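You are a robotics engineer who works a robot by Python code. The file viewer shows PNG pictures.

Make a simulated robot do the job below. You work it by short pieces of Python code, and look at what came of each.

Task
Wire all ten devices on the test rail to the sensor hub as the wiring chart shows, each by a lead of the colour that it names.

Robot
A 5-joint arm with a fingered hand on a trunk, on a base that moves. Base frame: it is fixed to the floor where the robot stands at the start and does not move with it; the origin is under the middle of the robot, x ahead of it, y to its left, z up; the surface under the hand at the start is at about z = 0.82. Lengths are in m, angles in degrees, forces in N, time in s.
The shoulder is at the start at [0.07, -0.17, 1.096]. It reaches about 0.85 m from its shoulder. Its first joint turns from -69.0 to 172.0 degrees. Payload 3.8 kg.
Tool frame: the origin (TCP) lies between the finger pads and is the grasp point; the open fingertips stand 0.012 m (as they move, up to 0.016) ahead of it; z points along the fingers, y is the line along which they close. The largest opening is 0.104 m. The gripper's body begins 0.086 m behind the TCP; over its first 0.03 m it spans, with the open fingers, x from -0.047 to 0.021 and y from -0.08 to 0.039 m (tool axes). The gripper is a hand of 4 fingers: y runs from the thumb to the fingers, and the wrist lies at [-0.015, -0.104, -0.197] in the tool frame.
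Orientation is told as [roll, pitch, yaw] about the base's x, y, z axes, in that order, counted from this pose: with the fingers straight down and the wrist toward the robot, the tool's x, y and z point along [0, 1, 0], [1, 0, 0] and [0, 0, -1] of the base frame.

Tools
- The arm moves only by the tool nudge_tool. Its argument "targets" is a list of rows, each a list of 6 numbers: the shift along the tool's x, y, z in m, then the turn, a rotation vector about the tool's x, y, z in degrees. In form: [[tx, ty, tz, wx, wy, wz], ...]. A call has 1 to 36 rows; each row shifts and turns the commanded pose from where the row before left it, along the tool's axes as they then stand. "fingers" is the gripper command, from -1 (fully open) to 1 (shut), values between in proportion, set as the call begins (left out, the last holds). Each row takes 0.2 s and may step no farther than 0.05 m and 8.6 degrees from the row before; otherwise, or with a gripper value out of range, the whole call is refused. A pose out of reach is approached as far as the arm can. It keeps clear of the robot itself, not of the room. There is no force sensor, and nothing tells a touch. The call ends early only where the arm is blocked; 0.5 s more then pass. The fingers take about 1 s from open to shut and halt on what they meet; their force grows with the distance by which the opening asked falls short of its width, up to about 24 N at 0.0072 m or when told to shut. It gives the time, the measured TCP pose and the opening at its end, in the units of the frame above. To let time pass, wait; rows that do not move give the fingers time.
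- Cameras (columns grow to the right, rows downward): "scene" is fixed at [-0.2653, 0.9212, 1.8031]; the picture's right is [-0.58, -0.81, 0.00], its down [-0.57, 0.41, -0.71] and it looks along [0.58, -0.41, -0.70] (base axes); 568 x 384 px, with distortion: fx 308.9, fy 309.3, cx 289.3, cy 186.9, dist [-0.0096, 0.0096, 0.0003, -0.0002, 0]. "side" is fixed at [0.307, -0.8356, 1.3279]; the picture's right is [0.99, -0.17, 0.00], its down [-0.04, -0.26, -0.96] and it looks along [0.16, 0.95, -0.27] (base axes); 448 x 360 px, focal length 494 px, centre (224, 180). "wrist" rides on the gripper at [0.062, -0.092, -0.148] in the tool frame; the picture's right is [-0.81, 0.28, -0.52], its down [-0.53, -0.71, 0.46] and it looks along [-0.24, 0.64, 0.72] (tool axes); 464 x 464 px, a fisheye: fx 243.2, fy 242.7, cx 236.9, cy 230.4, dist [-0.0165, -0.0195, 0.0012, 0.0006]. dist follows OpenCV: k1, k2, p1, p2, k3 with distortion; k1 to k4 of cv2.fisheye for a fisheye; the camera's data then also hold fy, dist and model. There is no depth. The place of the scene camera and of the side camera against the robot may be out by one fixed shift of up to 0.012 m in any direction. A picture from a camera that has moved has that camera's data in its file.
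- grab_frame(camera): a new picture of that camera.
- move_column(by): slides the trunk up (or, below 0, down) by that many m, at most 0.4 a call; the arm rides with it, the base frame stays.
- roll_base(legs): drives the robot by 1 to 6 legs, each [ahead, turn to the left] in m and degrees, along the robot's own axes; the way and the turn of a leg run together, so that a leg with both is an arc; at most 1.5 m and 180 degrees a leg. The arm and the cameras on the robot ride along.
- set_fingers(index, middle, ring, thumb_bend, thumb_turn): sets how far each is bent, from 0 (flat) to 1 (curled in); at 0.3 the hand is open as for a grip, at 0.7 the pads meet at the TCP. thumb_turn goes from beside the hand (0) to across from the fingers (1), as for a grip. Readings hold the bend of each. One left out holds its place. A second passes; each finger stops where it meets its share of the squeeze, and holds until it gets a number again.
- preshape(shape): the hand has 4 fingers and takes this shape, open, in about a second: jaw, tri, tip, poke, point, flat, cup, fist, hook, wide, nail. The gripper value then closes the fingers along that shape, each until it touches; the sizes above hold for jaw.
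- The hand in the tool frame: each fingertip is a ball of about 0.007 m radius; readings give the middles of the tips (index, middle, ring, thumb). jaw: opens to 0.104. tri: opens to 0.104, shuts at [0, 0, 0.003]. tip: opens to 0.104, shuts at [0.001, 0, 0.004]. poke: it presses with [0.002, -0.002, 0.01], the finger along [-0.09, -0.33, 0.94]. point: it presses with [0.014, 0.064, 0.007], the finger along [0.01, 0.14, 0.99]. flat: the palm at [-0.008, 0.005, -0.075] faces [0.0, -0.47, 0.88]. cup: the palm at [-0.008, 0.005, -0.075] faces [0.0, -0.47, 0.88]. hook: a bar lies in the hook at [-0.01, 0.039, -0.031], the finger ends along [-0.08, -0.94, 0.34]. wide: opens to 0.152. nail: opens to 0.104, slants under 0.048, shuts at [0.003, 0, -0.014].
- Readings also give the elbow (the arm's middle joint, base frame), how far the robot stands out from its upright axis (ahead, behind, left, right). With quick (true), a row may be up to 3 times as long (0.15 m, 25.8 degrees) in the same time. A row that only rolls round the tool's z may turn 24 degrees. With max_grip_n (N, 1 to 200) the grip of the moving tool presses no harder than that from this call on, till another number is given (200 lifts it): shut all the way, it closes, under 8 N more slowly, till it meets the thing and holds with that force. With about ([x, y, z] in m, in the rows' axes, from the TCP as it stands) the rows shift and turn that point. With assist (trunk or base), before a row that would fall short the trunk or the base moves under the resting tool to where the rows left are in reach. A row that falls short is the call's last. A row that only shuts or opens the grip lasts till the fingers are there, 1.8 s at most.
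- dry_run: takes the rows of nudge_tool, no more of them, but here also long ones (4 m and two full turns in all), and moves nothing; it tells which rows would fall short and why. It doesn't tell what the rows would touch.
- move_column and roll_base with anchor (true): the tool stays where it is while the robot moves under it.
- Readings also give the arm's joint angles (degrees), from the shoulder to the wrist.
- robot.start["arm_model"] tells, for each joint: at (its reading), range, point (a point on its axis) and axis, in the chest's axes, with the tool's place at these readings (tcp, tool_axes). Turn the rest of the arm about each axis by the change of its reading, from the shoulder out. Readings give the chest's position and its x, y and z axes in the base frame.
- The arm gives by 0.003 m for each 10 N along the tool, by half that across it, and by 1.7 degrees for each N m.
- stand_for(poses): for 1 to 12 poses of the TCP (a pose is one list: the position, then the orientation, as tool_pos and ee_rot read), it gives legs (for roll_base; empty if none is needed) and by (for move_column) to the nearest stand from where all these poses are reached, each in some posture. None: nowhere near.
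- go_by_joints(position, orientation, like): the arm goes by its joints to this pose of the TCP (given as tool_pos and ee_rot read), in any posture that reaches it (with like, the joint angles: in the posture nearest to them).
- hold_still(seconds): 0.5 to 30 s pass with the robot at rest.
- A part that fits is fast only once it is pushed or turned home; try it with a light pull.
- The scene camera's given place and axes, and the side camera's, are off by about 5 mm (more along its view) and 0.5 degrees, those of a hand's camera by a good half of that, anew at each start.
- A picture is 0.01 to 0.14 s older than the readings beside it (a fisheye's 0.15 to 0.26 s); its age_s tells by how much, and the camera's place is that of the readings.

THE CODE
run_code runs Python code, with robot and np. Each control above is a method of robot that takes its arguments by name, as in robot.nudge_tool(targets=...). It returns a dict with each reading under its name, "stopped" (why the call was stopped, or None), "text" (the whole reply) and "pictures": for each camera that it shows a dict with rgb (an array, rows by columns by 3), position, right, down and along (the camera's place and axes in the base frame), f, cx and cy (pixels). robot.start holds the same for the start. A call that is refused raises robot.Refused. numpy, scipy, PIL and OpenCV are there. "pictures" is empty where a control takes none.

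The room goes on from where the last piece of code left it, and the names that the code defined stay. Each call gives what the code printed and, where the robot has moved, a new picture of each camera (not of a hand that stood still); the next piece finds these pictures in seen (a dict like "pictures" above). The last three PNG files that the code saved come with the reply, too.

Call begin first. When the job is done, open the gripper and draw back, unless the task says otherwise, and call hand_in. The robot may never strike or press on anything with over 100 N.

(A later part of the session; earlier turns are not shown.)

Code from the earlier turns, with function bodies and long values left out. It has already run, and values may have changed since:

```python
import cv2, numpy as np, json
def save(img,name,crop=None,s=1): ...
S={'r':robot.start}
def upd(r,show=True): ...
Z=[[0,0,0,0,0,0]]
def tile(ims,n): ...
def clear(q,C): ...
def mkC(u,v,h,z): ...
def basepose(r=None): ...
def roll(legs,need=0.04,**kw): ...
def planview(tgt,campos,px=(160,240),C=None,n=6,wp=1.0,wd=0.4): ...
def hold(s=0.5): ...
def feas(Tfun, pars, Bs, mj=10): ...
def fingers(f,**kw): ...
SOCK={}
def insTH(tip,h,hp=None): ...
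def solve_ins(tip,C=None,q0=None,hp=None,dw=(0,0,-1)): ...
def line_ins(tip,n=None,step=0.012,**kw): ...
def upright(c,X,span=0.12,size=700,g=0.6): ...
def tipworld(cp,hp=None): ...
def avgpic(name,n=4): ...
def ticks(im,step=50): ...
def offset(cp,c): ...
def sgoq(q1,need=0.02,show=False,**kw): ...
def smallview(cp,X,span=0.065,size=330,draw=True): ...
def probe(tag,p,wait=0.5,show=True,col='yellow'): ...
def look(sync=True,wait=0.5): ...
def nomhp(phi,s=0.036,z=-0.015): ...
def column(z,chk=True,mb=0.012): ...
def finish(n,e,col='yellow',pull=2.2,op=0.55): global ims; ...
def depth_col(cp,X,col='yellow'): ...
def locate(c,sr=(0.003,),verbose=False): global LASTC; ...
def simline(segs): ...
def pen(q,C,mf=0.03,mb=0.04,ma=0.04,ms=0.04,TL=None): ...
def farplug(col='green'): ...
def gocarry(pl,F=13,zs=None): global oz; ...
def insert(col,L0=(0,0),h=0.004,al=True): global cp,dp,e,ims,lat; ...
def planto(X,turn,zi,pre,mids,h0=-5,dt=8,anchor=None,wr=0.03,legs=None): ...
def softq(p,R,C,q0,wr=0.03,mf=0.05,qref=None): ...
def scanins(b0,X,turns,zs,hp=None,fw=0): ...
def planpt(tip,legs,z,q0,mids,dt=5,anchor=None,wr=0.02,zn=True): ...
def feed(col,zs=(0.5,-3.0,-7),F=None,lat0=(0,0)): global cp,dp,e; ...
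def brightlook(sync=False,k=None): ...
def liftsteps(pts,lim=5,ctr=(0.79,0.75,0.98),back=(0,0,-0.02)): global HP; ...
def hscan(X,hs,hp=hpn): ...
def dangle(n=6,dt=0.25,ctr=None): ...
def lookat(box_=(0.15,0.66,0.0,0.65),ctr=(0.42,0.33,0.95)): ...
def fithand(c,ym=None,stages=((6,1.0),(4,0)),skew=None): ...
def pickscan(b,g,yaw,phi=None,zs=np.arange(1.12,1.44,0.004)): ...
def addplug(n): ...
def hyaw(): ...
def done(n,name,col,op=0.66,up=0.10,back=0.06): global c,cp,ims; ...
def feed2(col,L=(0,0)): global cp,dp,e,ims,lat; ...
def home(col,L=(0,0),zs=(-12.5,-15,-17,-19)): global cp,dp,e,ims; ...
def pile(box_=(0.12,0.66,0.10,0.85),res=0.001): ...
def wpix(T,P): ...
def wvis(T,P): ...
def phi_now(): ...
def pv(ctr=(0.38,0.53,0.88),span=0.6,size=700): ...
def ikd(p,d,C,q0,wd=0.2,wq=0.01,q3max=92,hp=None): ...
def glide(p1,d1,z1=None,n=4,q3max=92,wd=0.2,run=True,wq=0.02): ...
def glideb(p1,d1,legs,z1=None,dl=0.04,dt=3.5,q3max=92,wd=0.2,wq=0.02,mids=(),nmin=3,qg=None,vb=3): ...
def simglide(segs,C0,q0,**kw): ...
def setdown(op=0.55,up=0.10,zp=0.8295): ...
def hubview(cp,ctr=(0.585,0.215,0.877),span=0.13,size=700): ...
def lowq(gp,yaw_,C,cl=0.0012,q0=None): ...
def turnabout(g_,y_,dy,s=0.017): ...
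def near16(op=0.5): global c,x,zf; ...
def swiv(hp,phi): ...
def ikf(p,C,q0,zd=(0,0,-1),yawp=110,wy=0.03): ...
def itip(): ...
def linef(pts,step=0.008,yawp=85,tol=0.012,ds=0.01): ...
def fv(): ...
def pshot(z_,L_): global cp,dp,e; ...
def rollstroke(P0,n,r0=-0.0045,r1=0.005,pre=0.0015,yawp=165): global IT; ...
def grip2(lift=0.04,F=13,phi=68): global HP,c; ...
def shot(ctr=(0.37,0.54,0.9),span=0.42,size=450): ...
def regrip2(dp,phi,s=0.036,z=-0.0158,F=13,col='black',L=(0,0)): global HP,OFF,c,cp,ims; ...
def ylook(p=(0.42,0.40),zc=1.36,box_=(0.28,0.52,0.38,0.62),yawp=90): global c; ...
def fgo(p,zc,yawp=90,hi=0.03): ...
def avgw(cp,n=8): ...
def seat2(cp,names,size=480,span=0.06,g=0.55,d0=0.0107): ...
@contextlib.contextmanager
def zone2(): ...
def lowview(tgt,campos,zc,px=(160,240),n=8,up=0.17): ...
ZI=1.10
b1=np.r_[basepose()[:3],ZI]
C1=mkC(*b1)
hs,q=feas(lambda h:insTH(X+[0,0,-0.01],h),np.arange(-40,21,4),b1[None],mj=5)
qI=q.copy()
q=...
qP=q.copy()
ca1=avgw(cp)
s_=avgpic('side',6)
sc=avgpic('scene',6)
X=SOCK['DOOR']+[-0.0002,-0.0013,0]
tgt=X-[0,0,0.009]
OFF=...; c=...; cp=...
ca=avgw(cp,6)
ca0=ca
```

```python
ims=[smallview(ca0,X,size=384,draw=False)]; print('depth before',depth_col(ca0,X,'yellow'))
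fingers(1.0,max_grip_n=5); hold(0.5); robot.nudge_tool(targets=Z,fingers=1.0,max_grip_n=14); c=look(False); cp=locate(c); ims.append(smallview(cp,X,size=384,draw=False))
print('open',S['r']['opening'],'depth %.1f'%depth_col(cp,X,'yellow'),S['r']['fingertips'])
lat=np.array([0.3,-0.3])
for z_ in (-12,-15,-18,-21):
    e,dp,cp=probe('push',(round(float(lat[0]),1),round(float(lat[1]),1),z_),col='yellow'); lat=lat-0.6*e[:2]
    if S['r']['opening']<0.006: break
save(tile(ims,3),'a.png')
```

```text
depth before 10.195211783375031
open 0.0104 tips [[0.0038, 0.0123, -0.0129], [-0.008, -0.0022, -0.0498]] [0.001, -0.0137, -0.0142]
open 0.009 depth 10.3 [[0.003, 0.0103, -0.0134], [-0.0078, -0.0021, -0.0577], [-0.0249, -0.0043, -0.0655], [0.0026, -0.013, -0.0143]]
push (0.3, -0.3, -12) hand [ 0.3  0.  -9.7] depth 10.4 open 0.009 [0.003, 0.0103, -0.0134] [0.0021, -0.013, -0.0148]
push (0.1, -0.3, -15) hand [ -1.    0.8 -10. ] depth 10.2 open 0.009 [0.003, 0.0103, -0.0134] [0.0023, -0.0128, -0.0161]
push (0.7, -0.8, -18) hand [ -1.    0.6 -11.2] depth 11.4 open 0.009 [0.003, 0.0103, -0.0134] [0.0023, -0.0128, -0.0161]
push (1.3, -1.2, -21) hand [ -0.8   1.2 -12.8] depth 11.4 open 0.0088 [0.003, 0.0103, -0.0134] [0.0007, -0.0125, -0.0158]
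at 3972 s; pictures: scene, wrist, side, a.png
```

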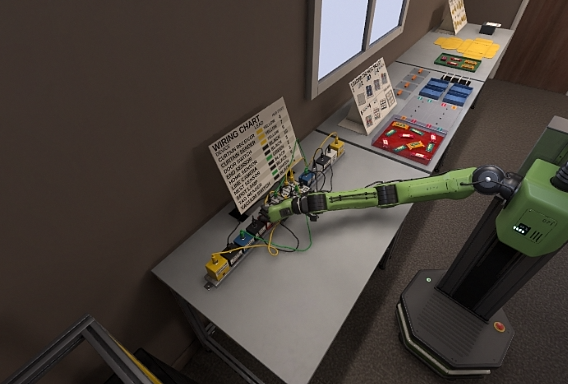

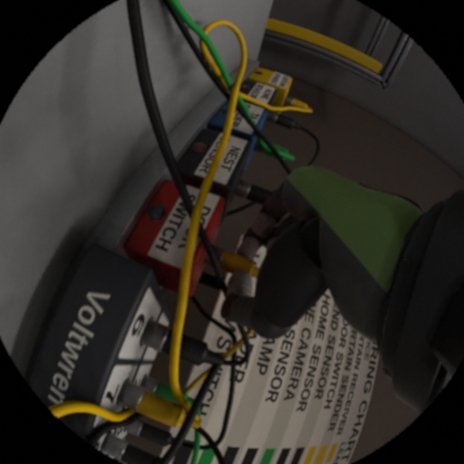

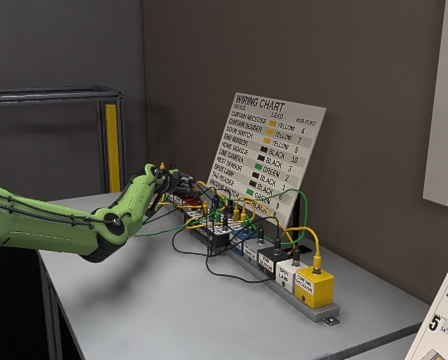

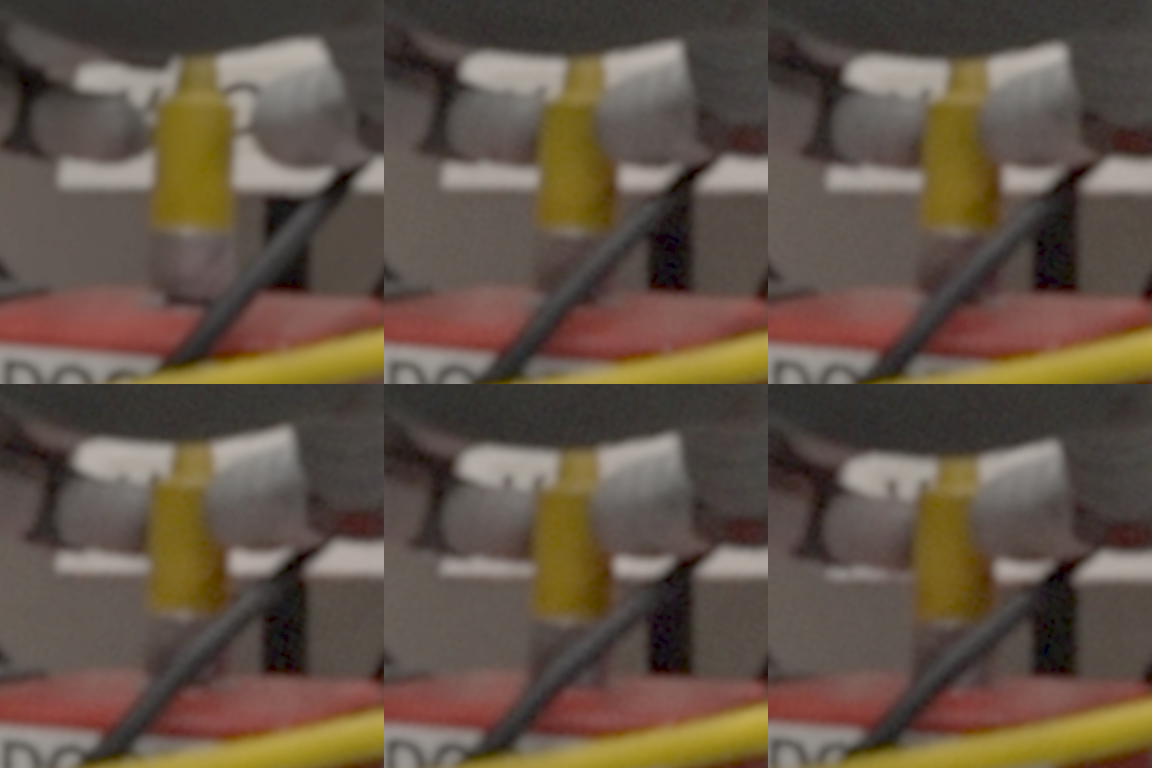

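```python
ims=[]; e,dp,cp=probe('push',(1.6,-1.4,-23),col='yellow')
e=np.array([0,0,e[2]+0.8]); cp=finish('DOOR',e,'yellow',op=0.58); ca=avgw(cp,6)
ims+=[smallview(ca0,X,size=384,draw=False),smallview(ca,X,size=384,draw=False)]; print('avg depth',depth_col(ca,X,'yellow')); save(tile(ims,3),'a.png')
```

```text
push (1.6, -1.4, -23) hand [ -0.9   1.3 -13.4] depth 11.5 open 0.0089 [0.003, 0.0103, -0.0134] [0.0008, -0.0121, -0.0167]
pull (0, 0, np.float64(-9.2)) hand [  0.1   0.3 -10.5] depth 11.7 open 0.0087 [0.003, 0.0103, -0.0134] [0.0037, -0.013, -0.0154]
open 0.0241 tips [[0.0034, 0.0186, -0.0136], [-0.0086, -0.0038, -0.0472]] [0.0023, -0.0212, -0.0145]
depth open 11.5
avg depth 11.371187012934023
at 3976 s; pictures: scene, wrist, side, a.png
```

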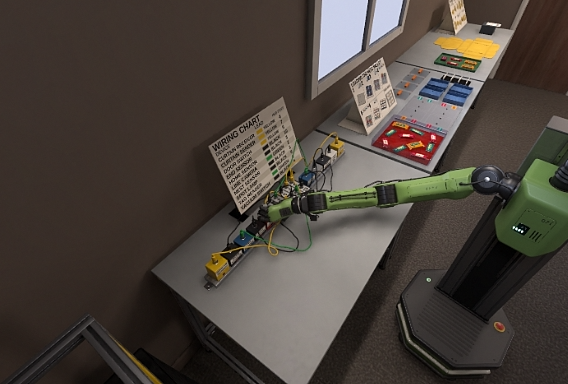

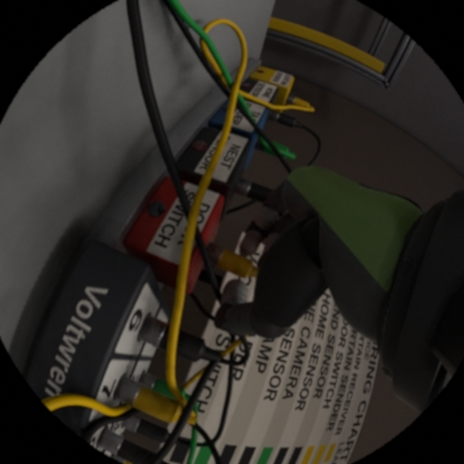

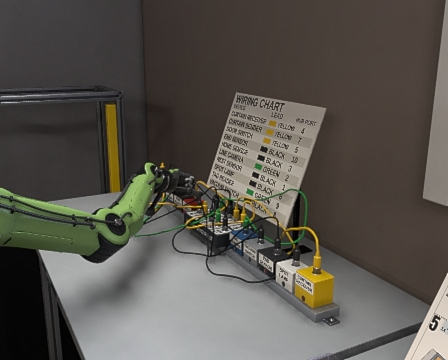

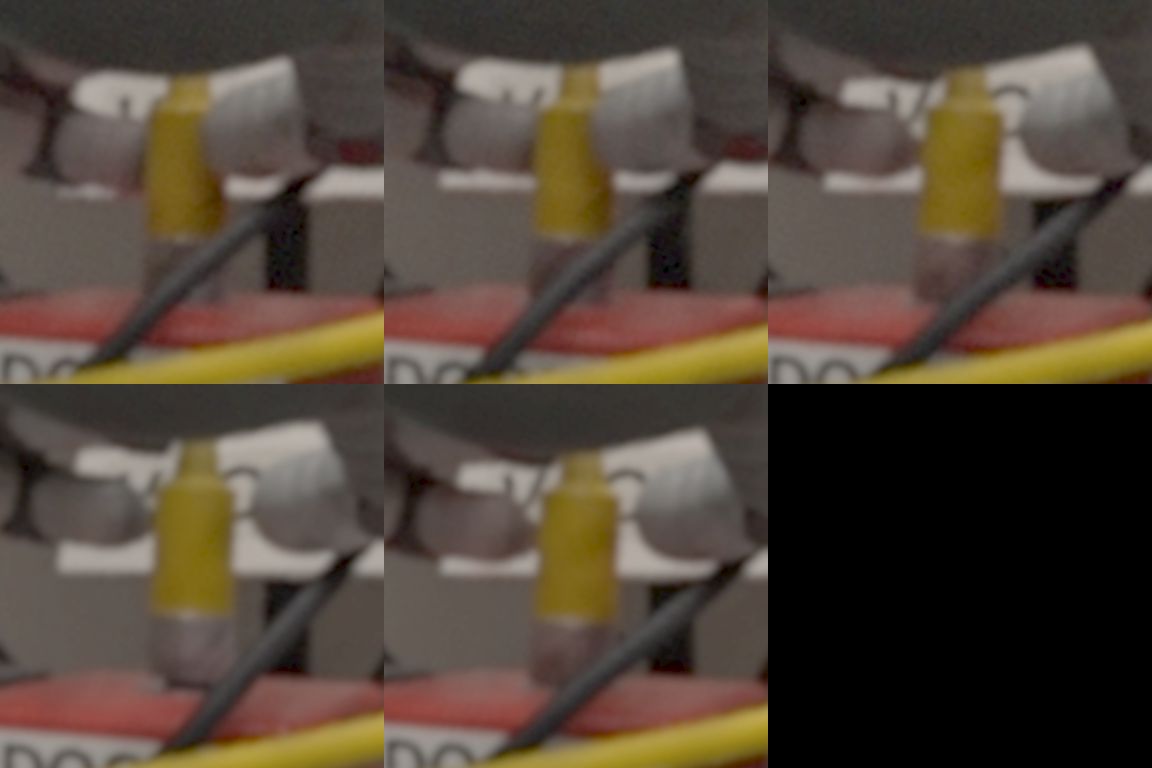

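```python
tgt=X-[0,0,0.0115]
line_ins(tgt+[-0.015,0.002,0.008]-OFF); line_ins(tgt+[-0.03,0.004,0.018]-OFF); line_ins(tgt+[-0.05,0.007,0.04]-OFF)
column(ZI+0.03,False); line_ins(tgt+[-0.08,0.01,0.075]-OFF); column(ZI+0.07,False)
c=look(); cp=locate(c,verbose=True); ca=avgw(cp,6)
save(ticks(upright(ca,np.array([0.57,0.35,0.9]),0.26,1100,0.55)['rgb'].copy()),'a.png')
save(seat2(ca,['NEST','DOOR',6],600),'b.png')
```

```text
pnp n 19 inl 17 med 0.14 corr [-0.41 -0.16 -1.08 -0.05 -0.18  0.05]
at 3983 s; pictures: scene, wrist, side, a.png, b.png
```

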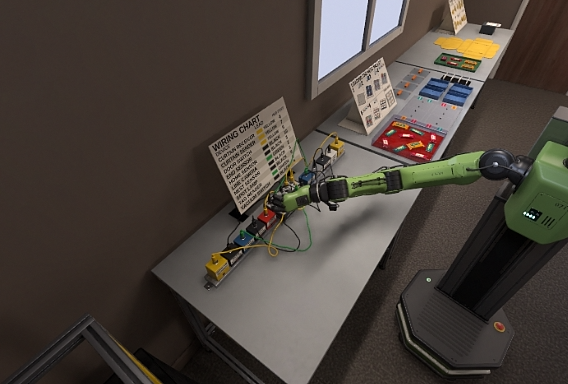

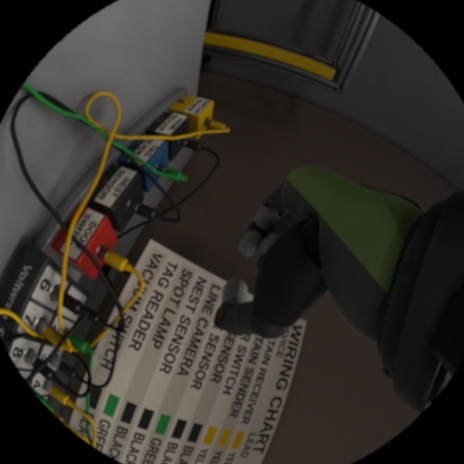

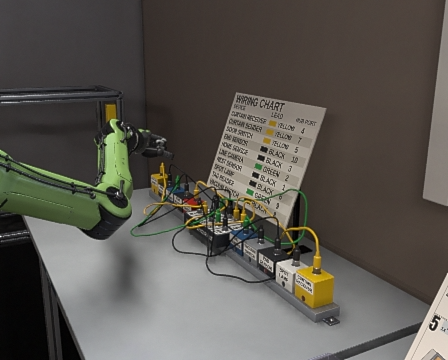

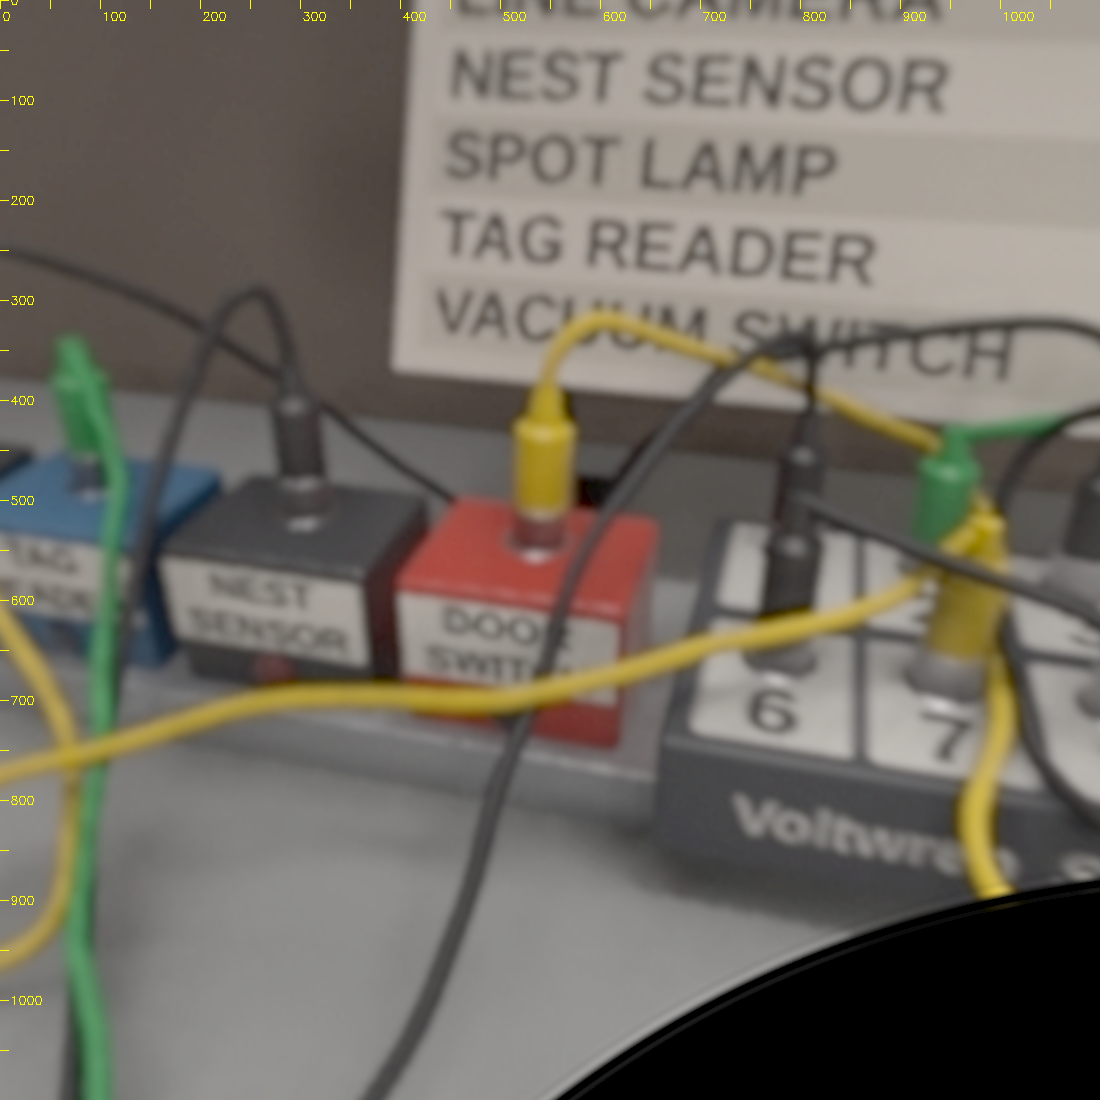

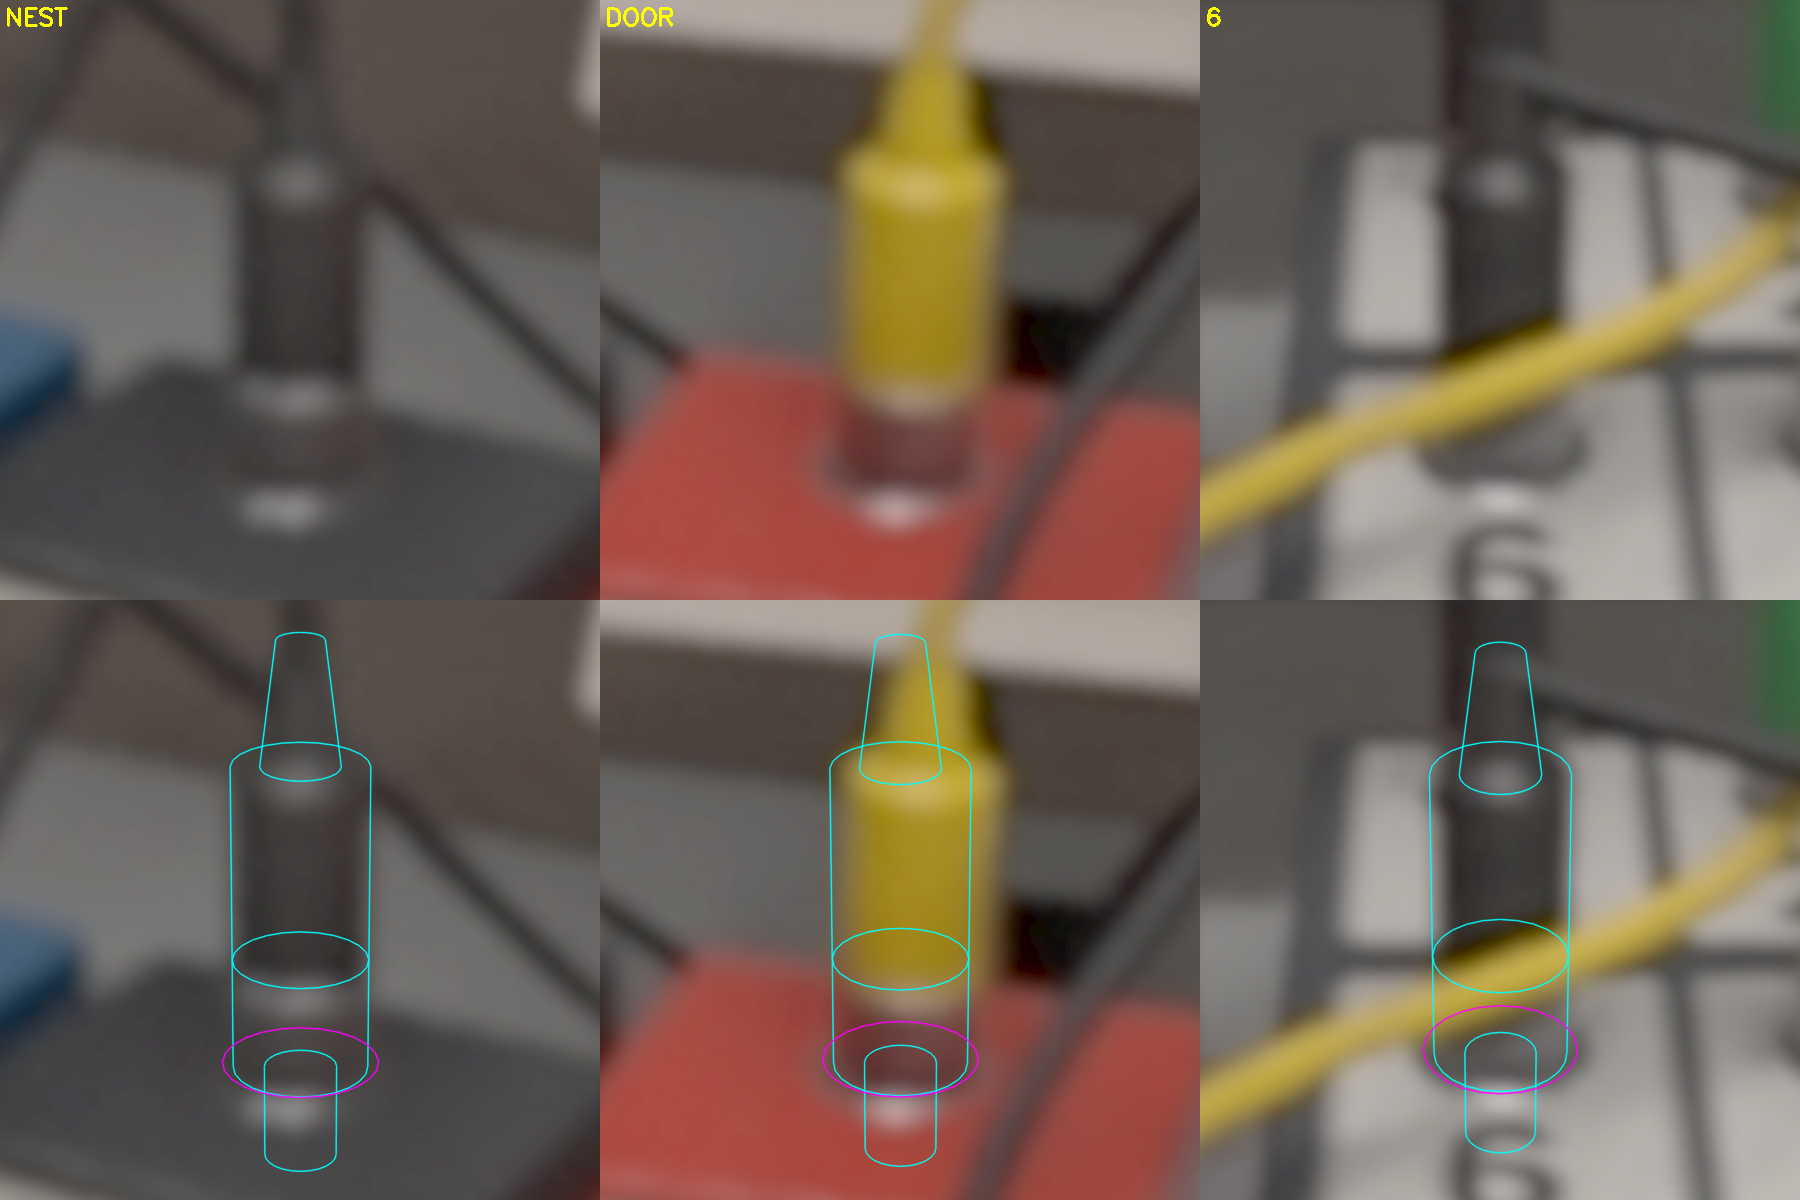

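```python
column(1.40,False)
with zone2():
    q=planview(np.array([0.55,0.14,0.86]),np.array([0.42,0.14,1.12]),(150,240),n=10); sgoq(q,0.03)
c=look(); cp=locate(c,(0.006,0.003),verbose=True); ca=avgw(cp,8)
save(upright(ca,np.array([0.56,0.16,0.87]),0.62,1500,0.55)['rgb'][200:1300],'a.png')
```

```text
view q [-61. 100.  73.  -7.  61.] cost 30.8 cam [0.4023 0.0818 1.0973] px [132. 257.] clr 0.030
pnp n 21 inl 17 med 0.16 corr [-0.69  0.19 -1.24  0.17  0.16  0.1 ]
at 3991 s; pictures: scene, wrist, side, a.png
```

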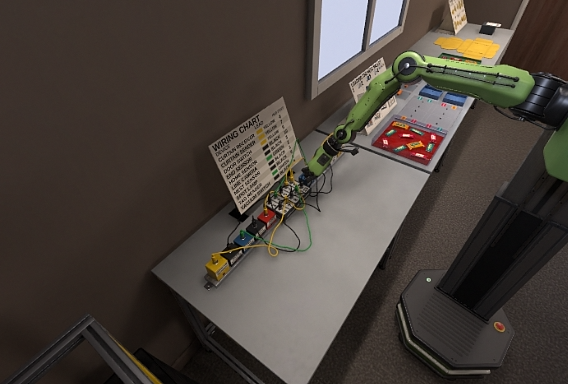

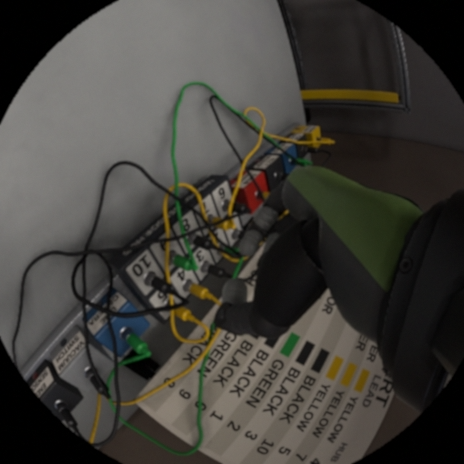

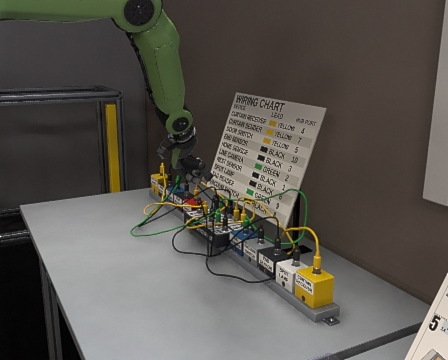

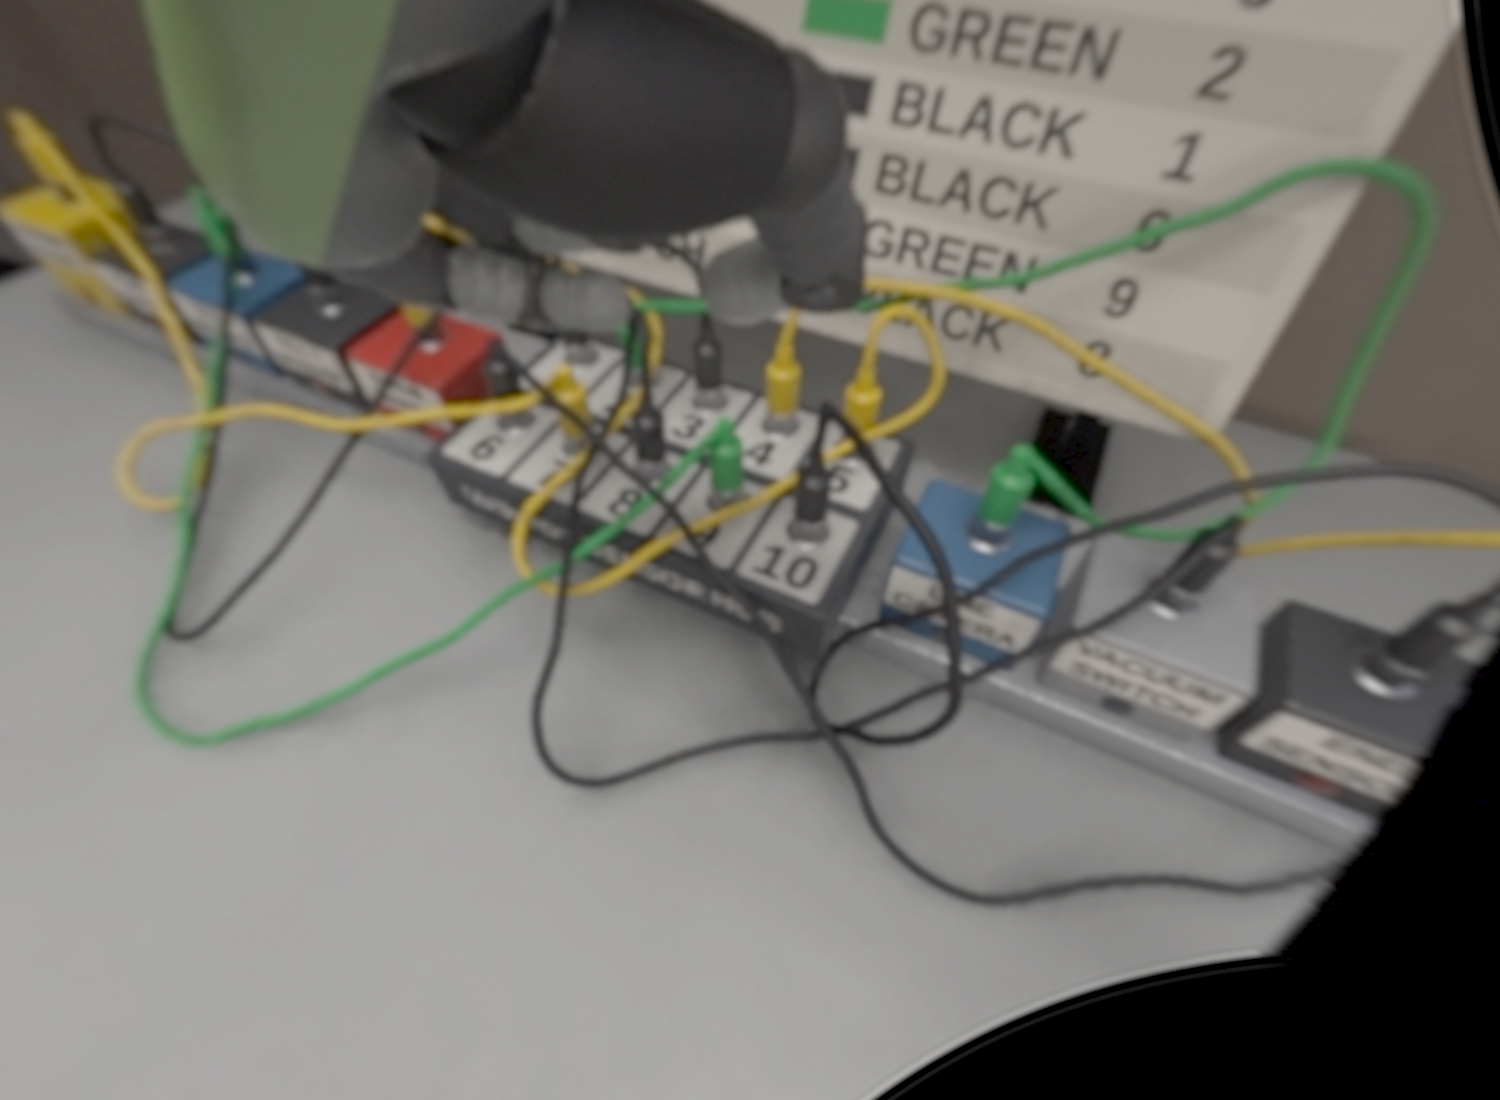

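```python
column(1.48,False); hold(30)
ca=lowview(SOCK['DOOR']+[0,0,0.01],(0.36,0.31,0.935),1.19,up=0.0)
save(seat2(ca,['NEST','DOOR',1],600),'a.png'); save(seat2(ca,[6,7,'SENDER'],600),'b.png')
save(upright(ca,np.array([0.6,0.38,0.89]),0.5,1600,0.55)['rgb'][350:1250],'c.png')
```

```text
view q [-55. 117.  89. -63.  98.] cost 13.0 cam [0.351  0.2661 0.9547] px [158. 247.] clr 0.030
pnp n 21 inl 18 med 0.10 corr [ 0.08  0.69 -0.87  0.08 -0.14  0.01]
cam [0.3525 0.2666 0.9535]
at 4029 s; pictures: scene, wrist, side, a.png, b.png, c.png
```

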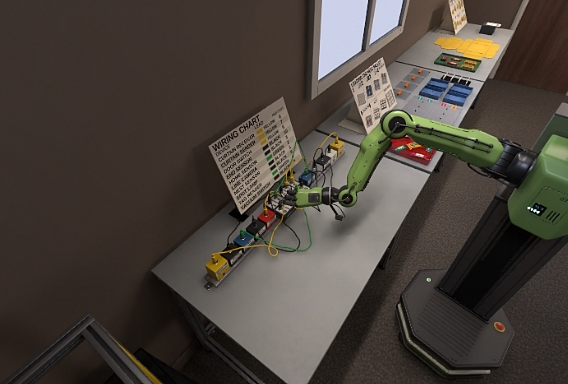

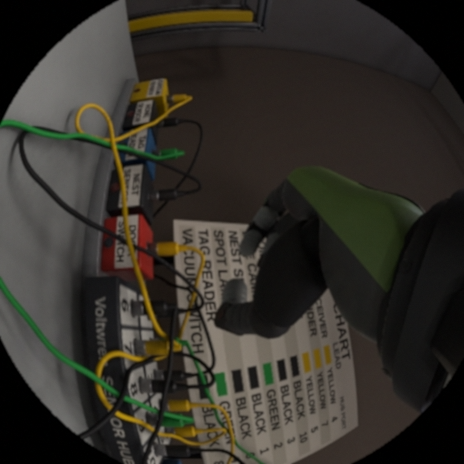

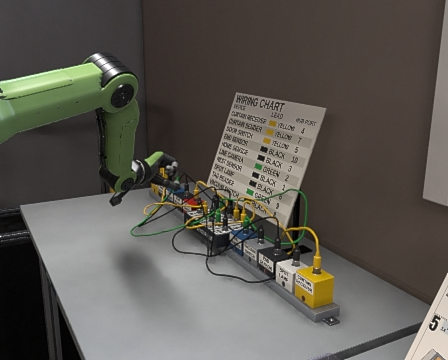

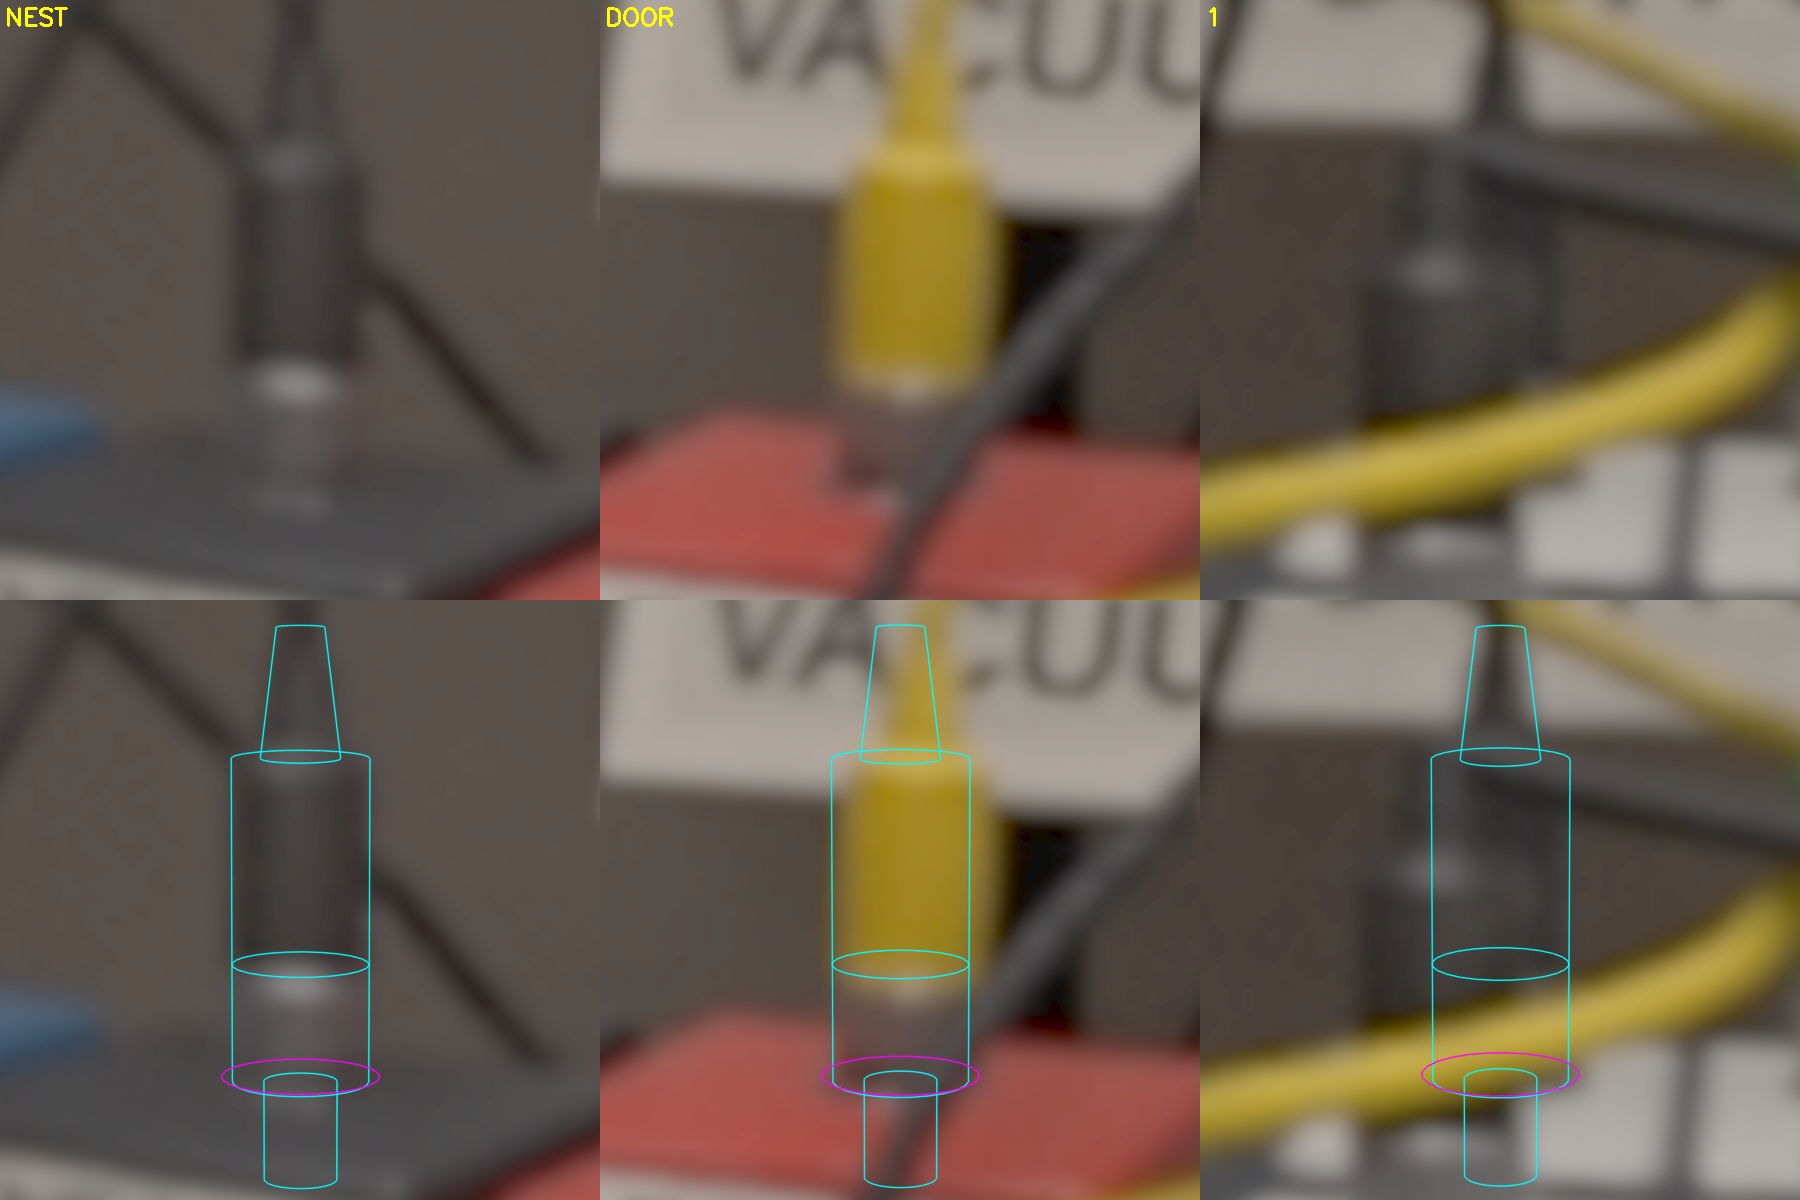

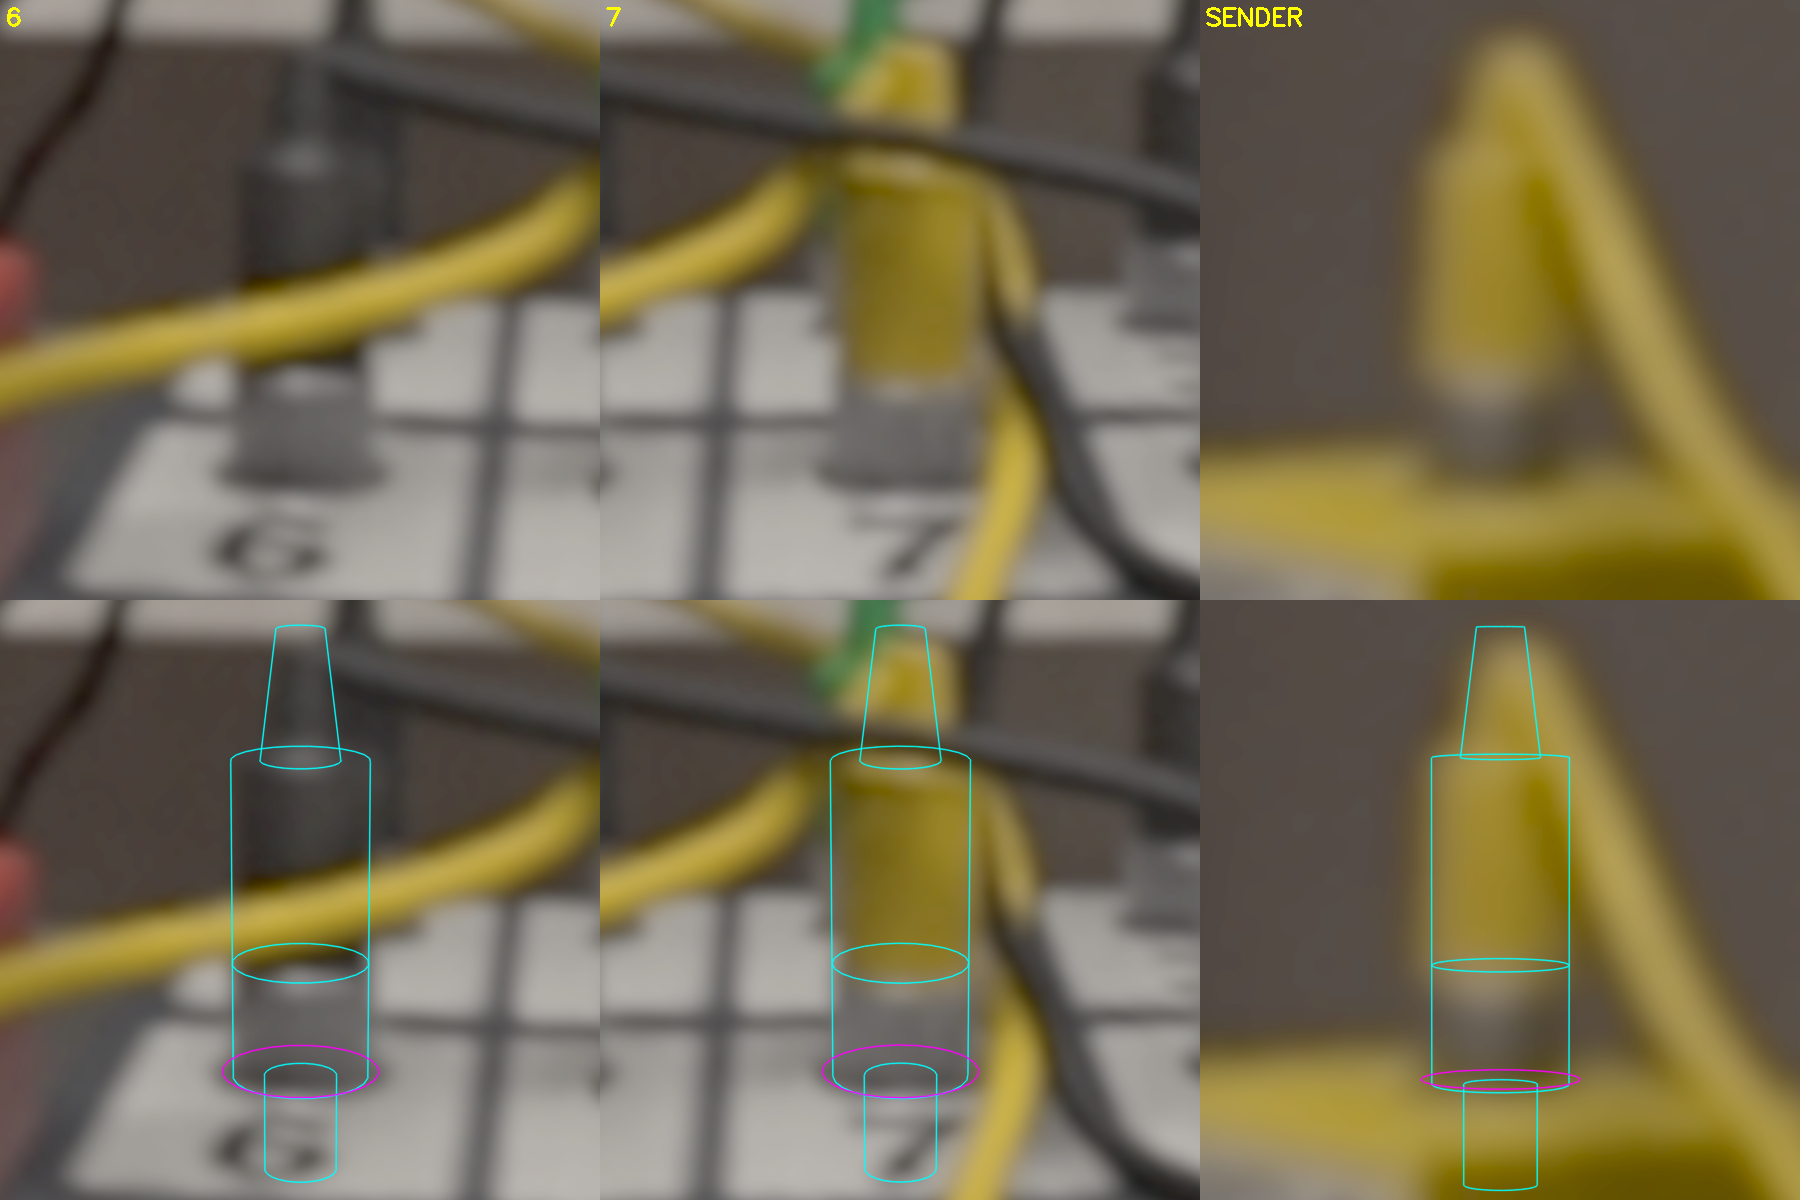

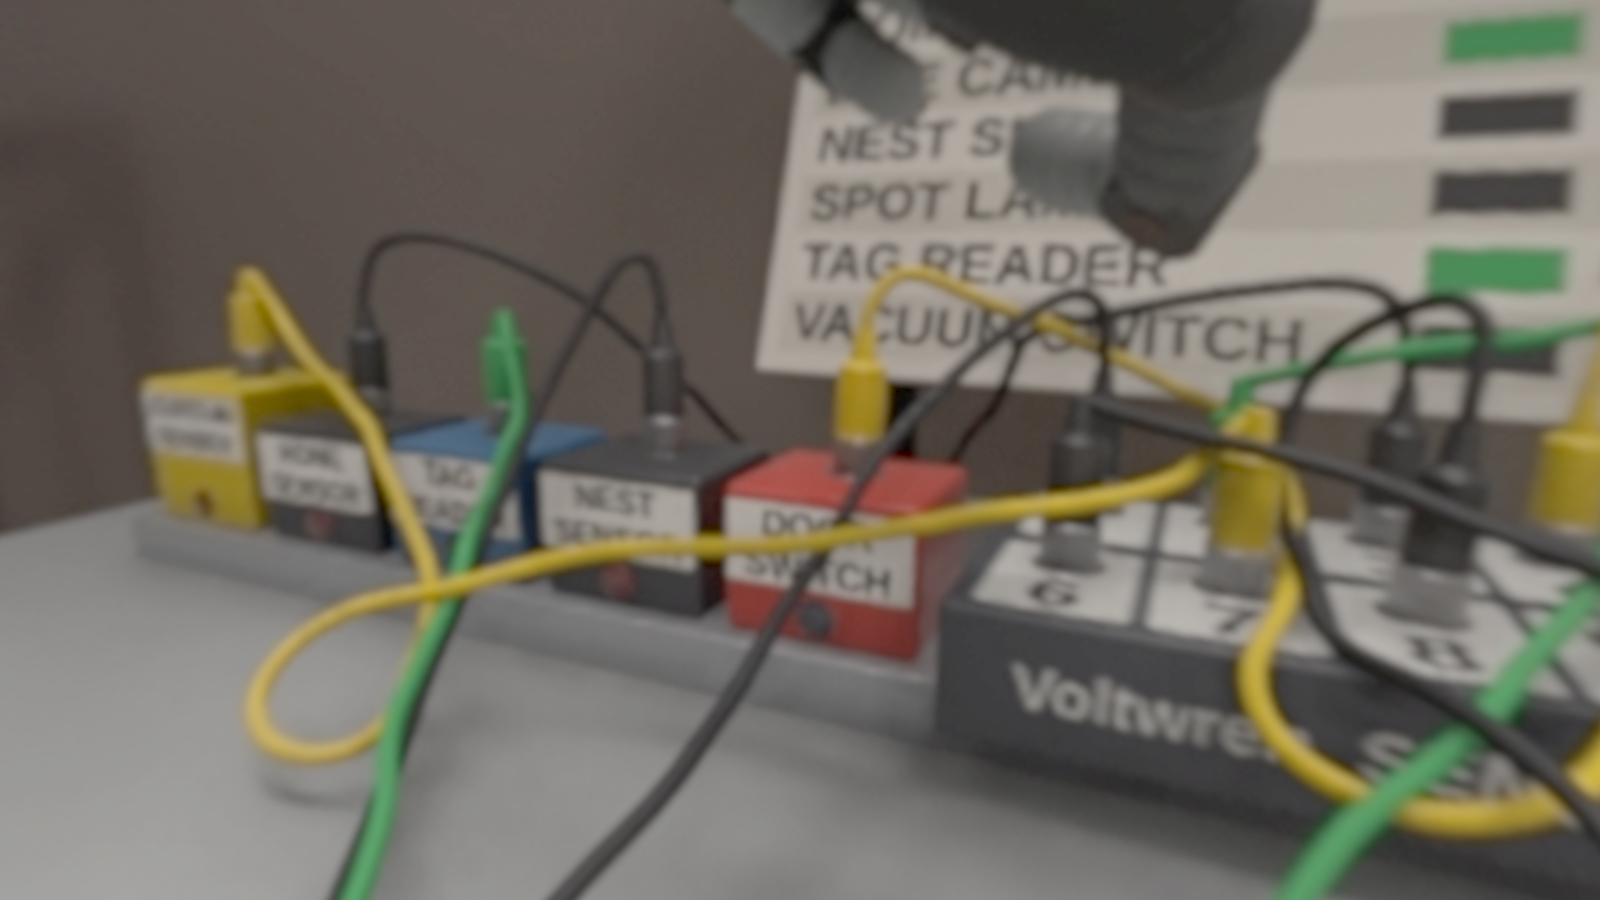

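```python
column(1.44,False)
with zone2(): sgoq(np.array([-10,70,115,-80,10.]),0.04)
upd(robot.preshape(shape='jaw'),False); r=robot.nudge_tool(targets=Z,fingers=-1.0); r=robot.hold_still(seconds=2); print(r['tool_pos'],r['opening'],r['stopped'])
s_=avgpic('side',4); sc=avgpic('scene',4)
st=robot.start['pictures']
save(np.vstack([np.hstack([cv2.resize(st['scene']['rgb'],(900,608)),cv2.resize(sc['rgb'],(900,608))]),np.hstack([cv2.resize(st['side']['rgb'],(900,723)),cv2.resize(s_['rgb'],(900,723))])]),'a.png')
```

```text
[0.3181, 0.373, 1.2005] 0.1038 None
at 4038 s; pictures: scene, wrist, side, a.png
```

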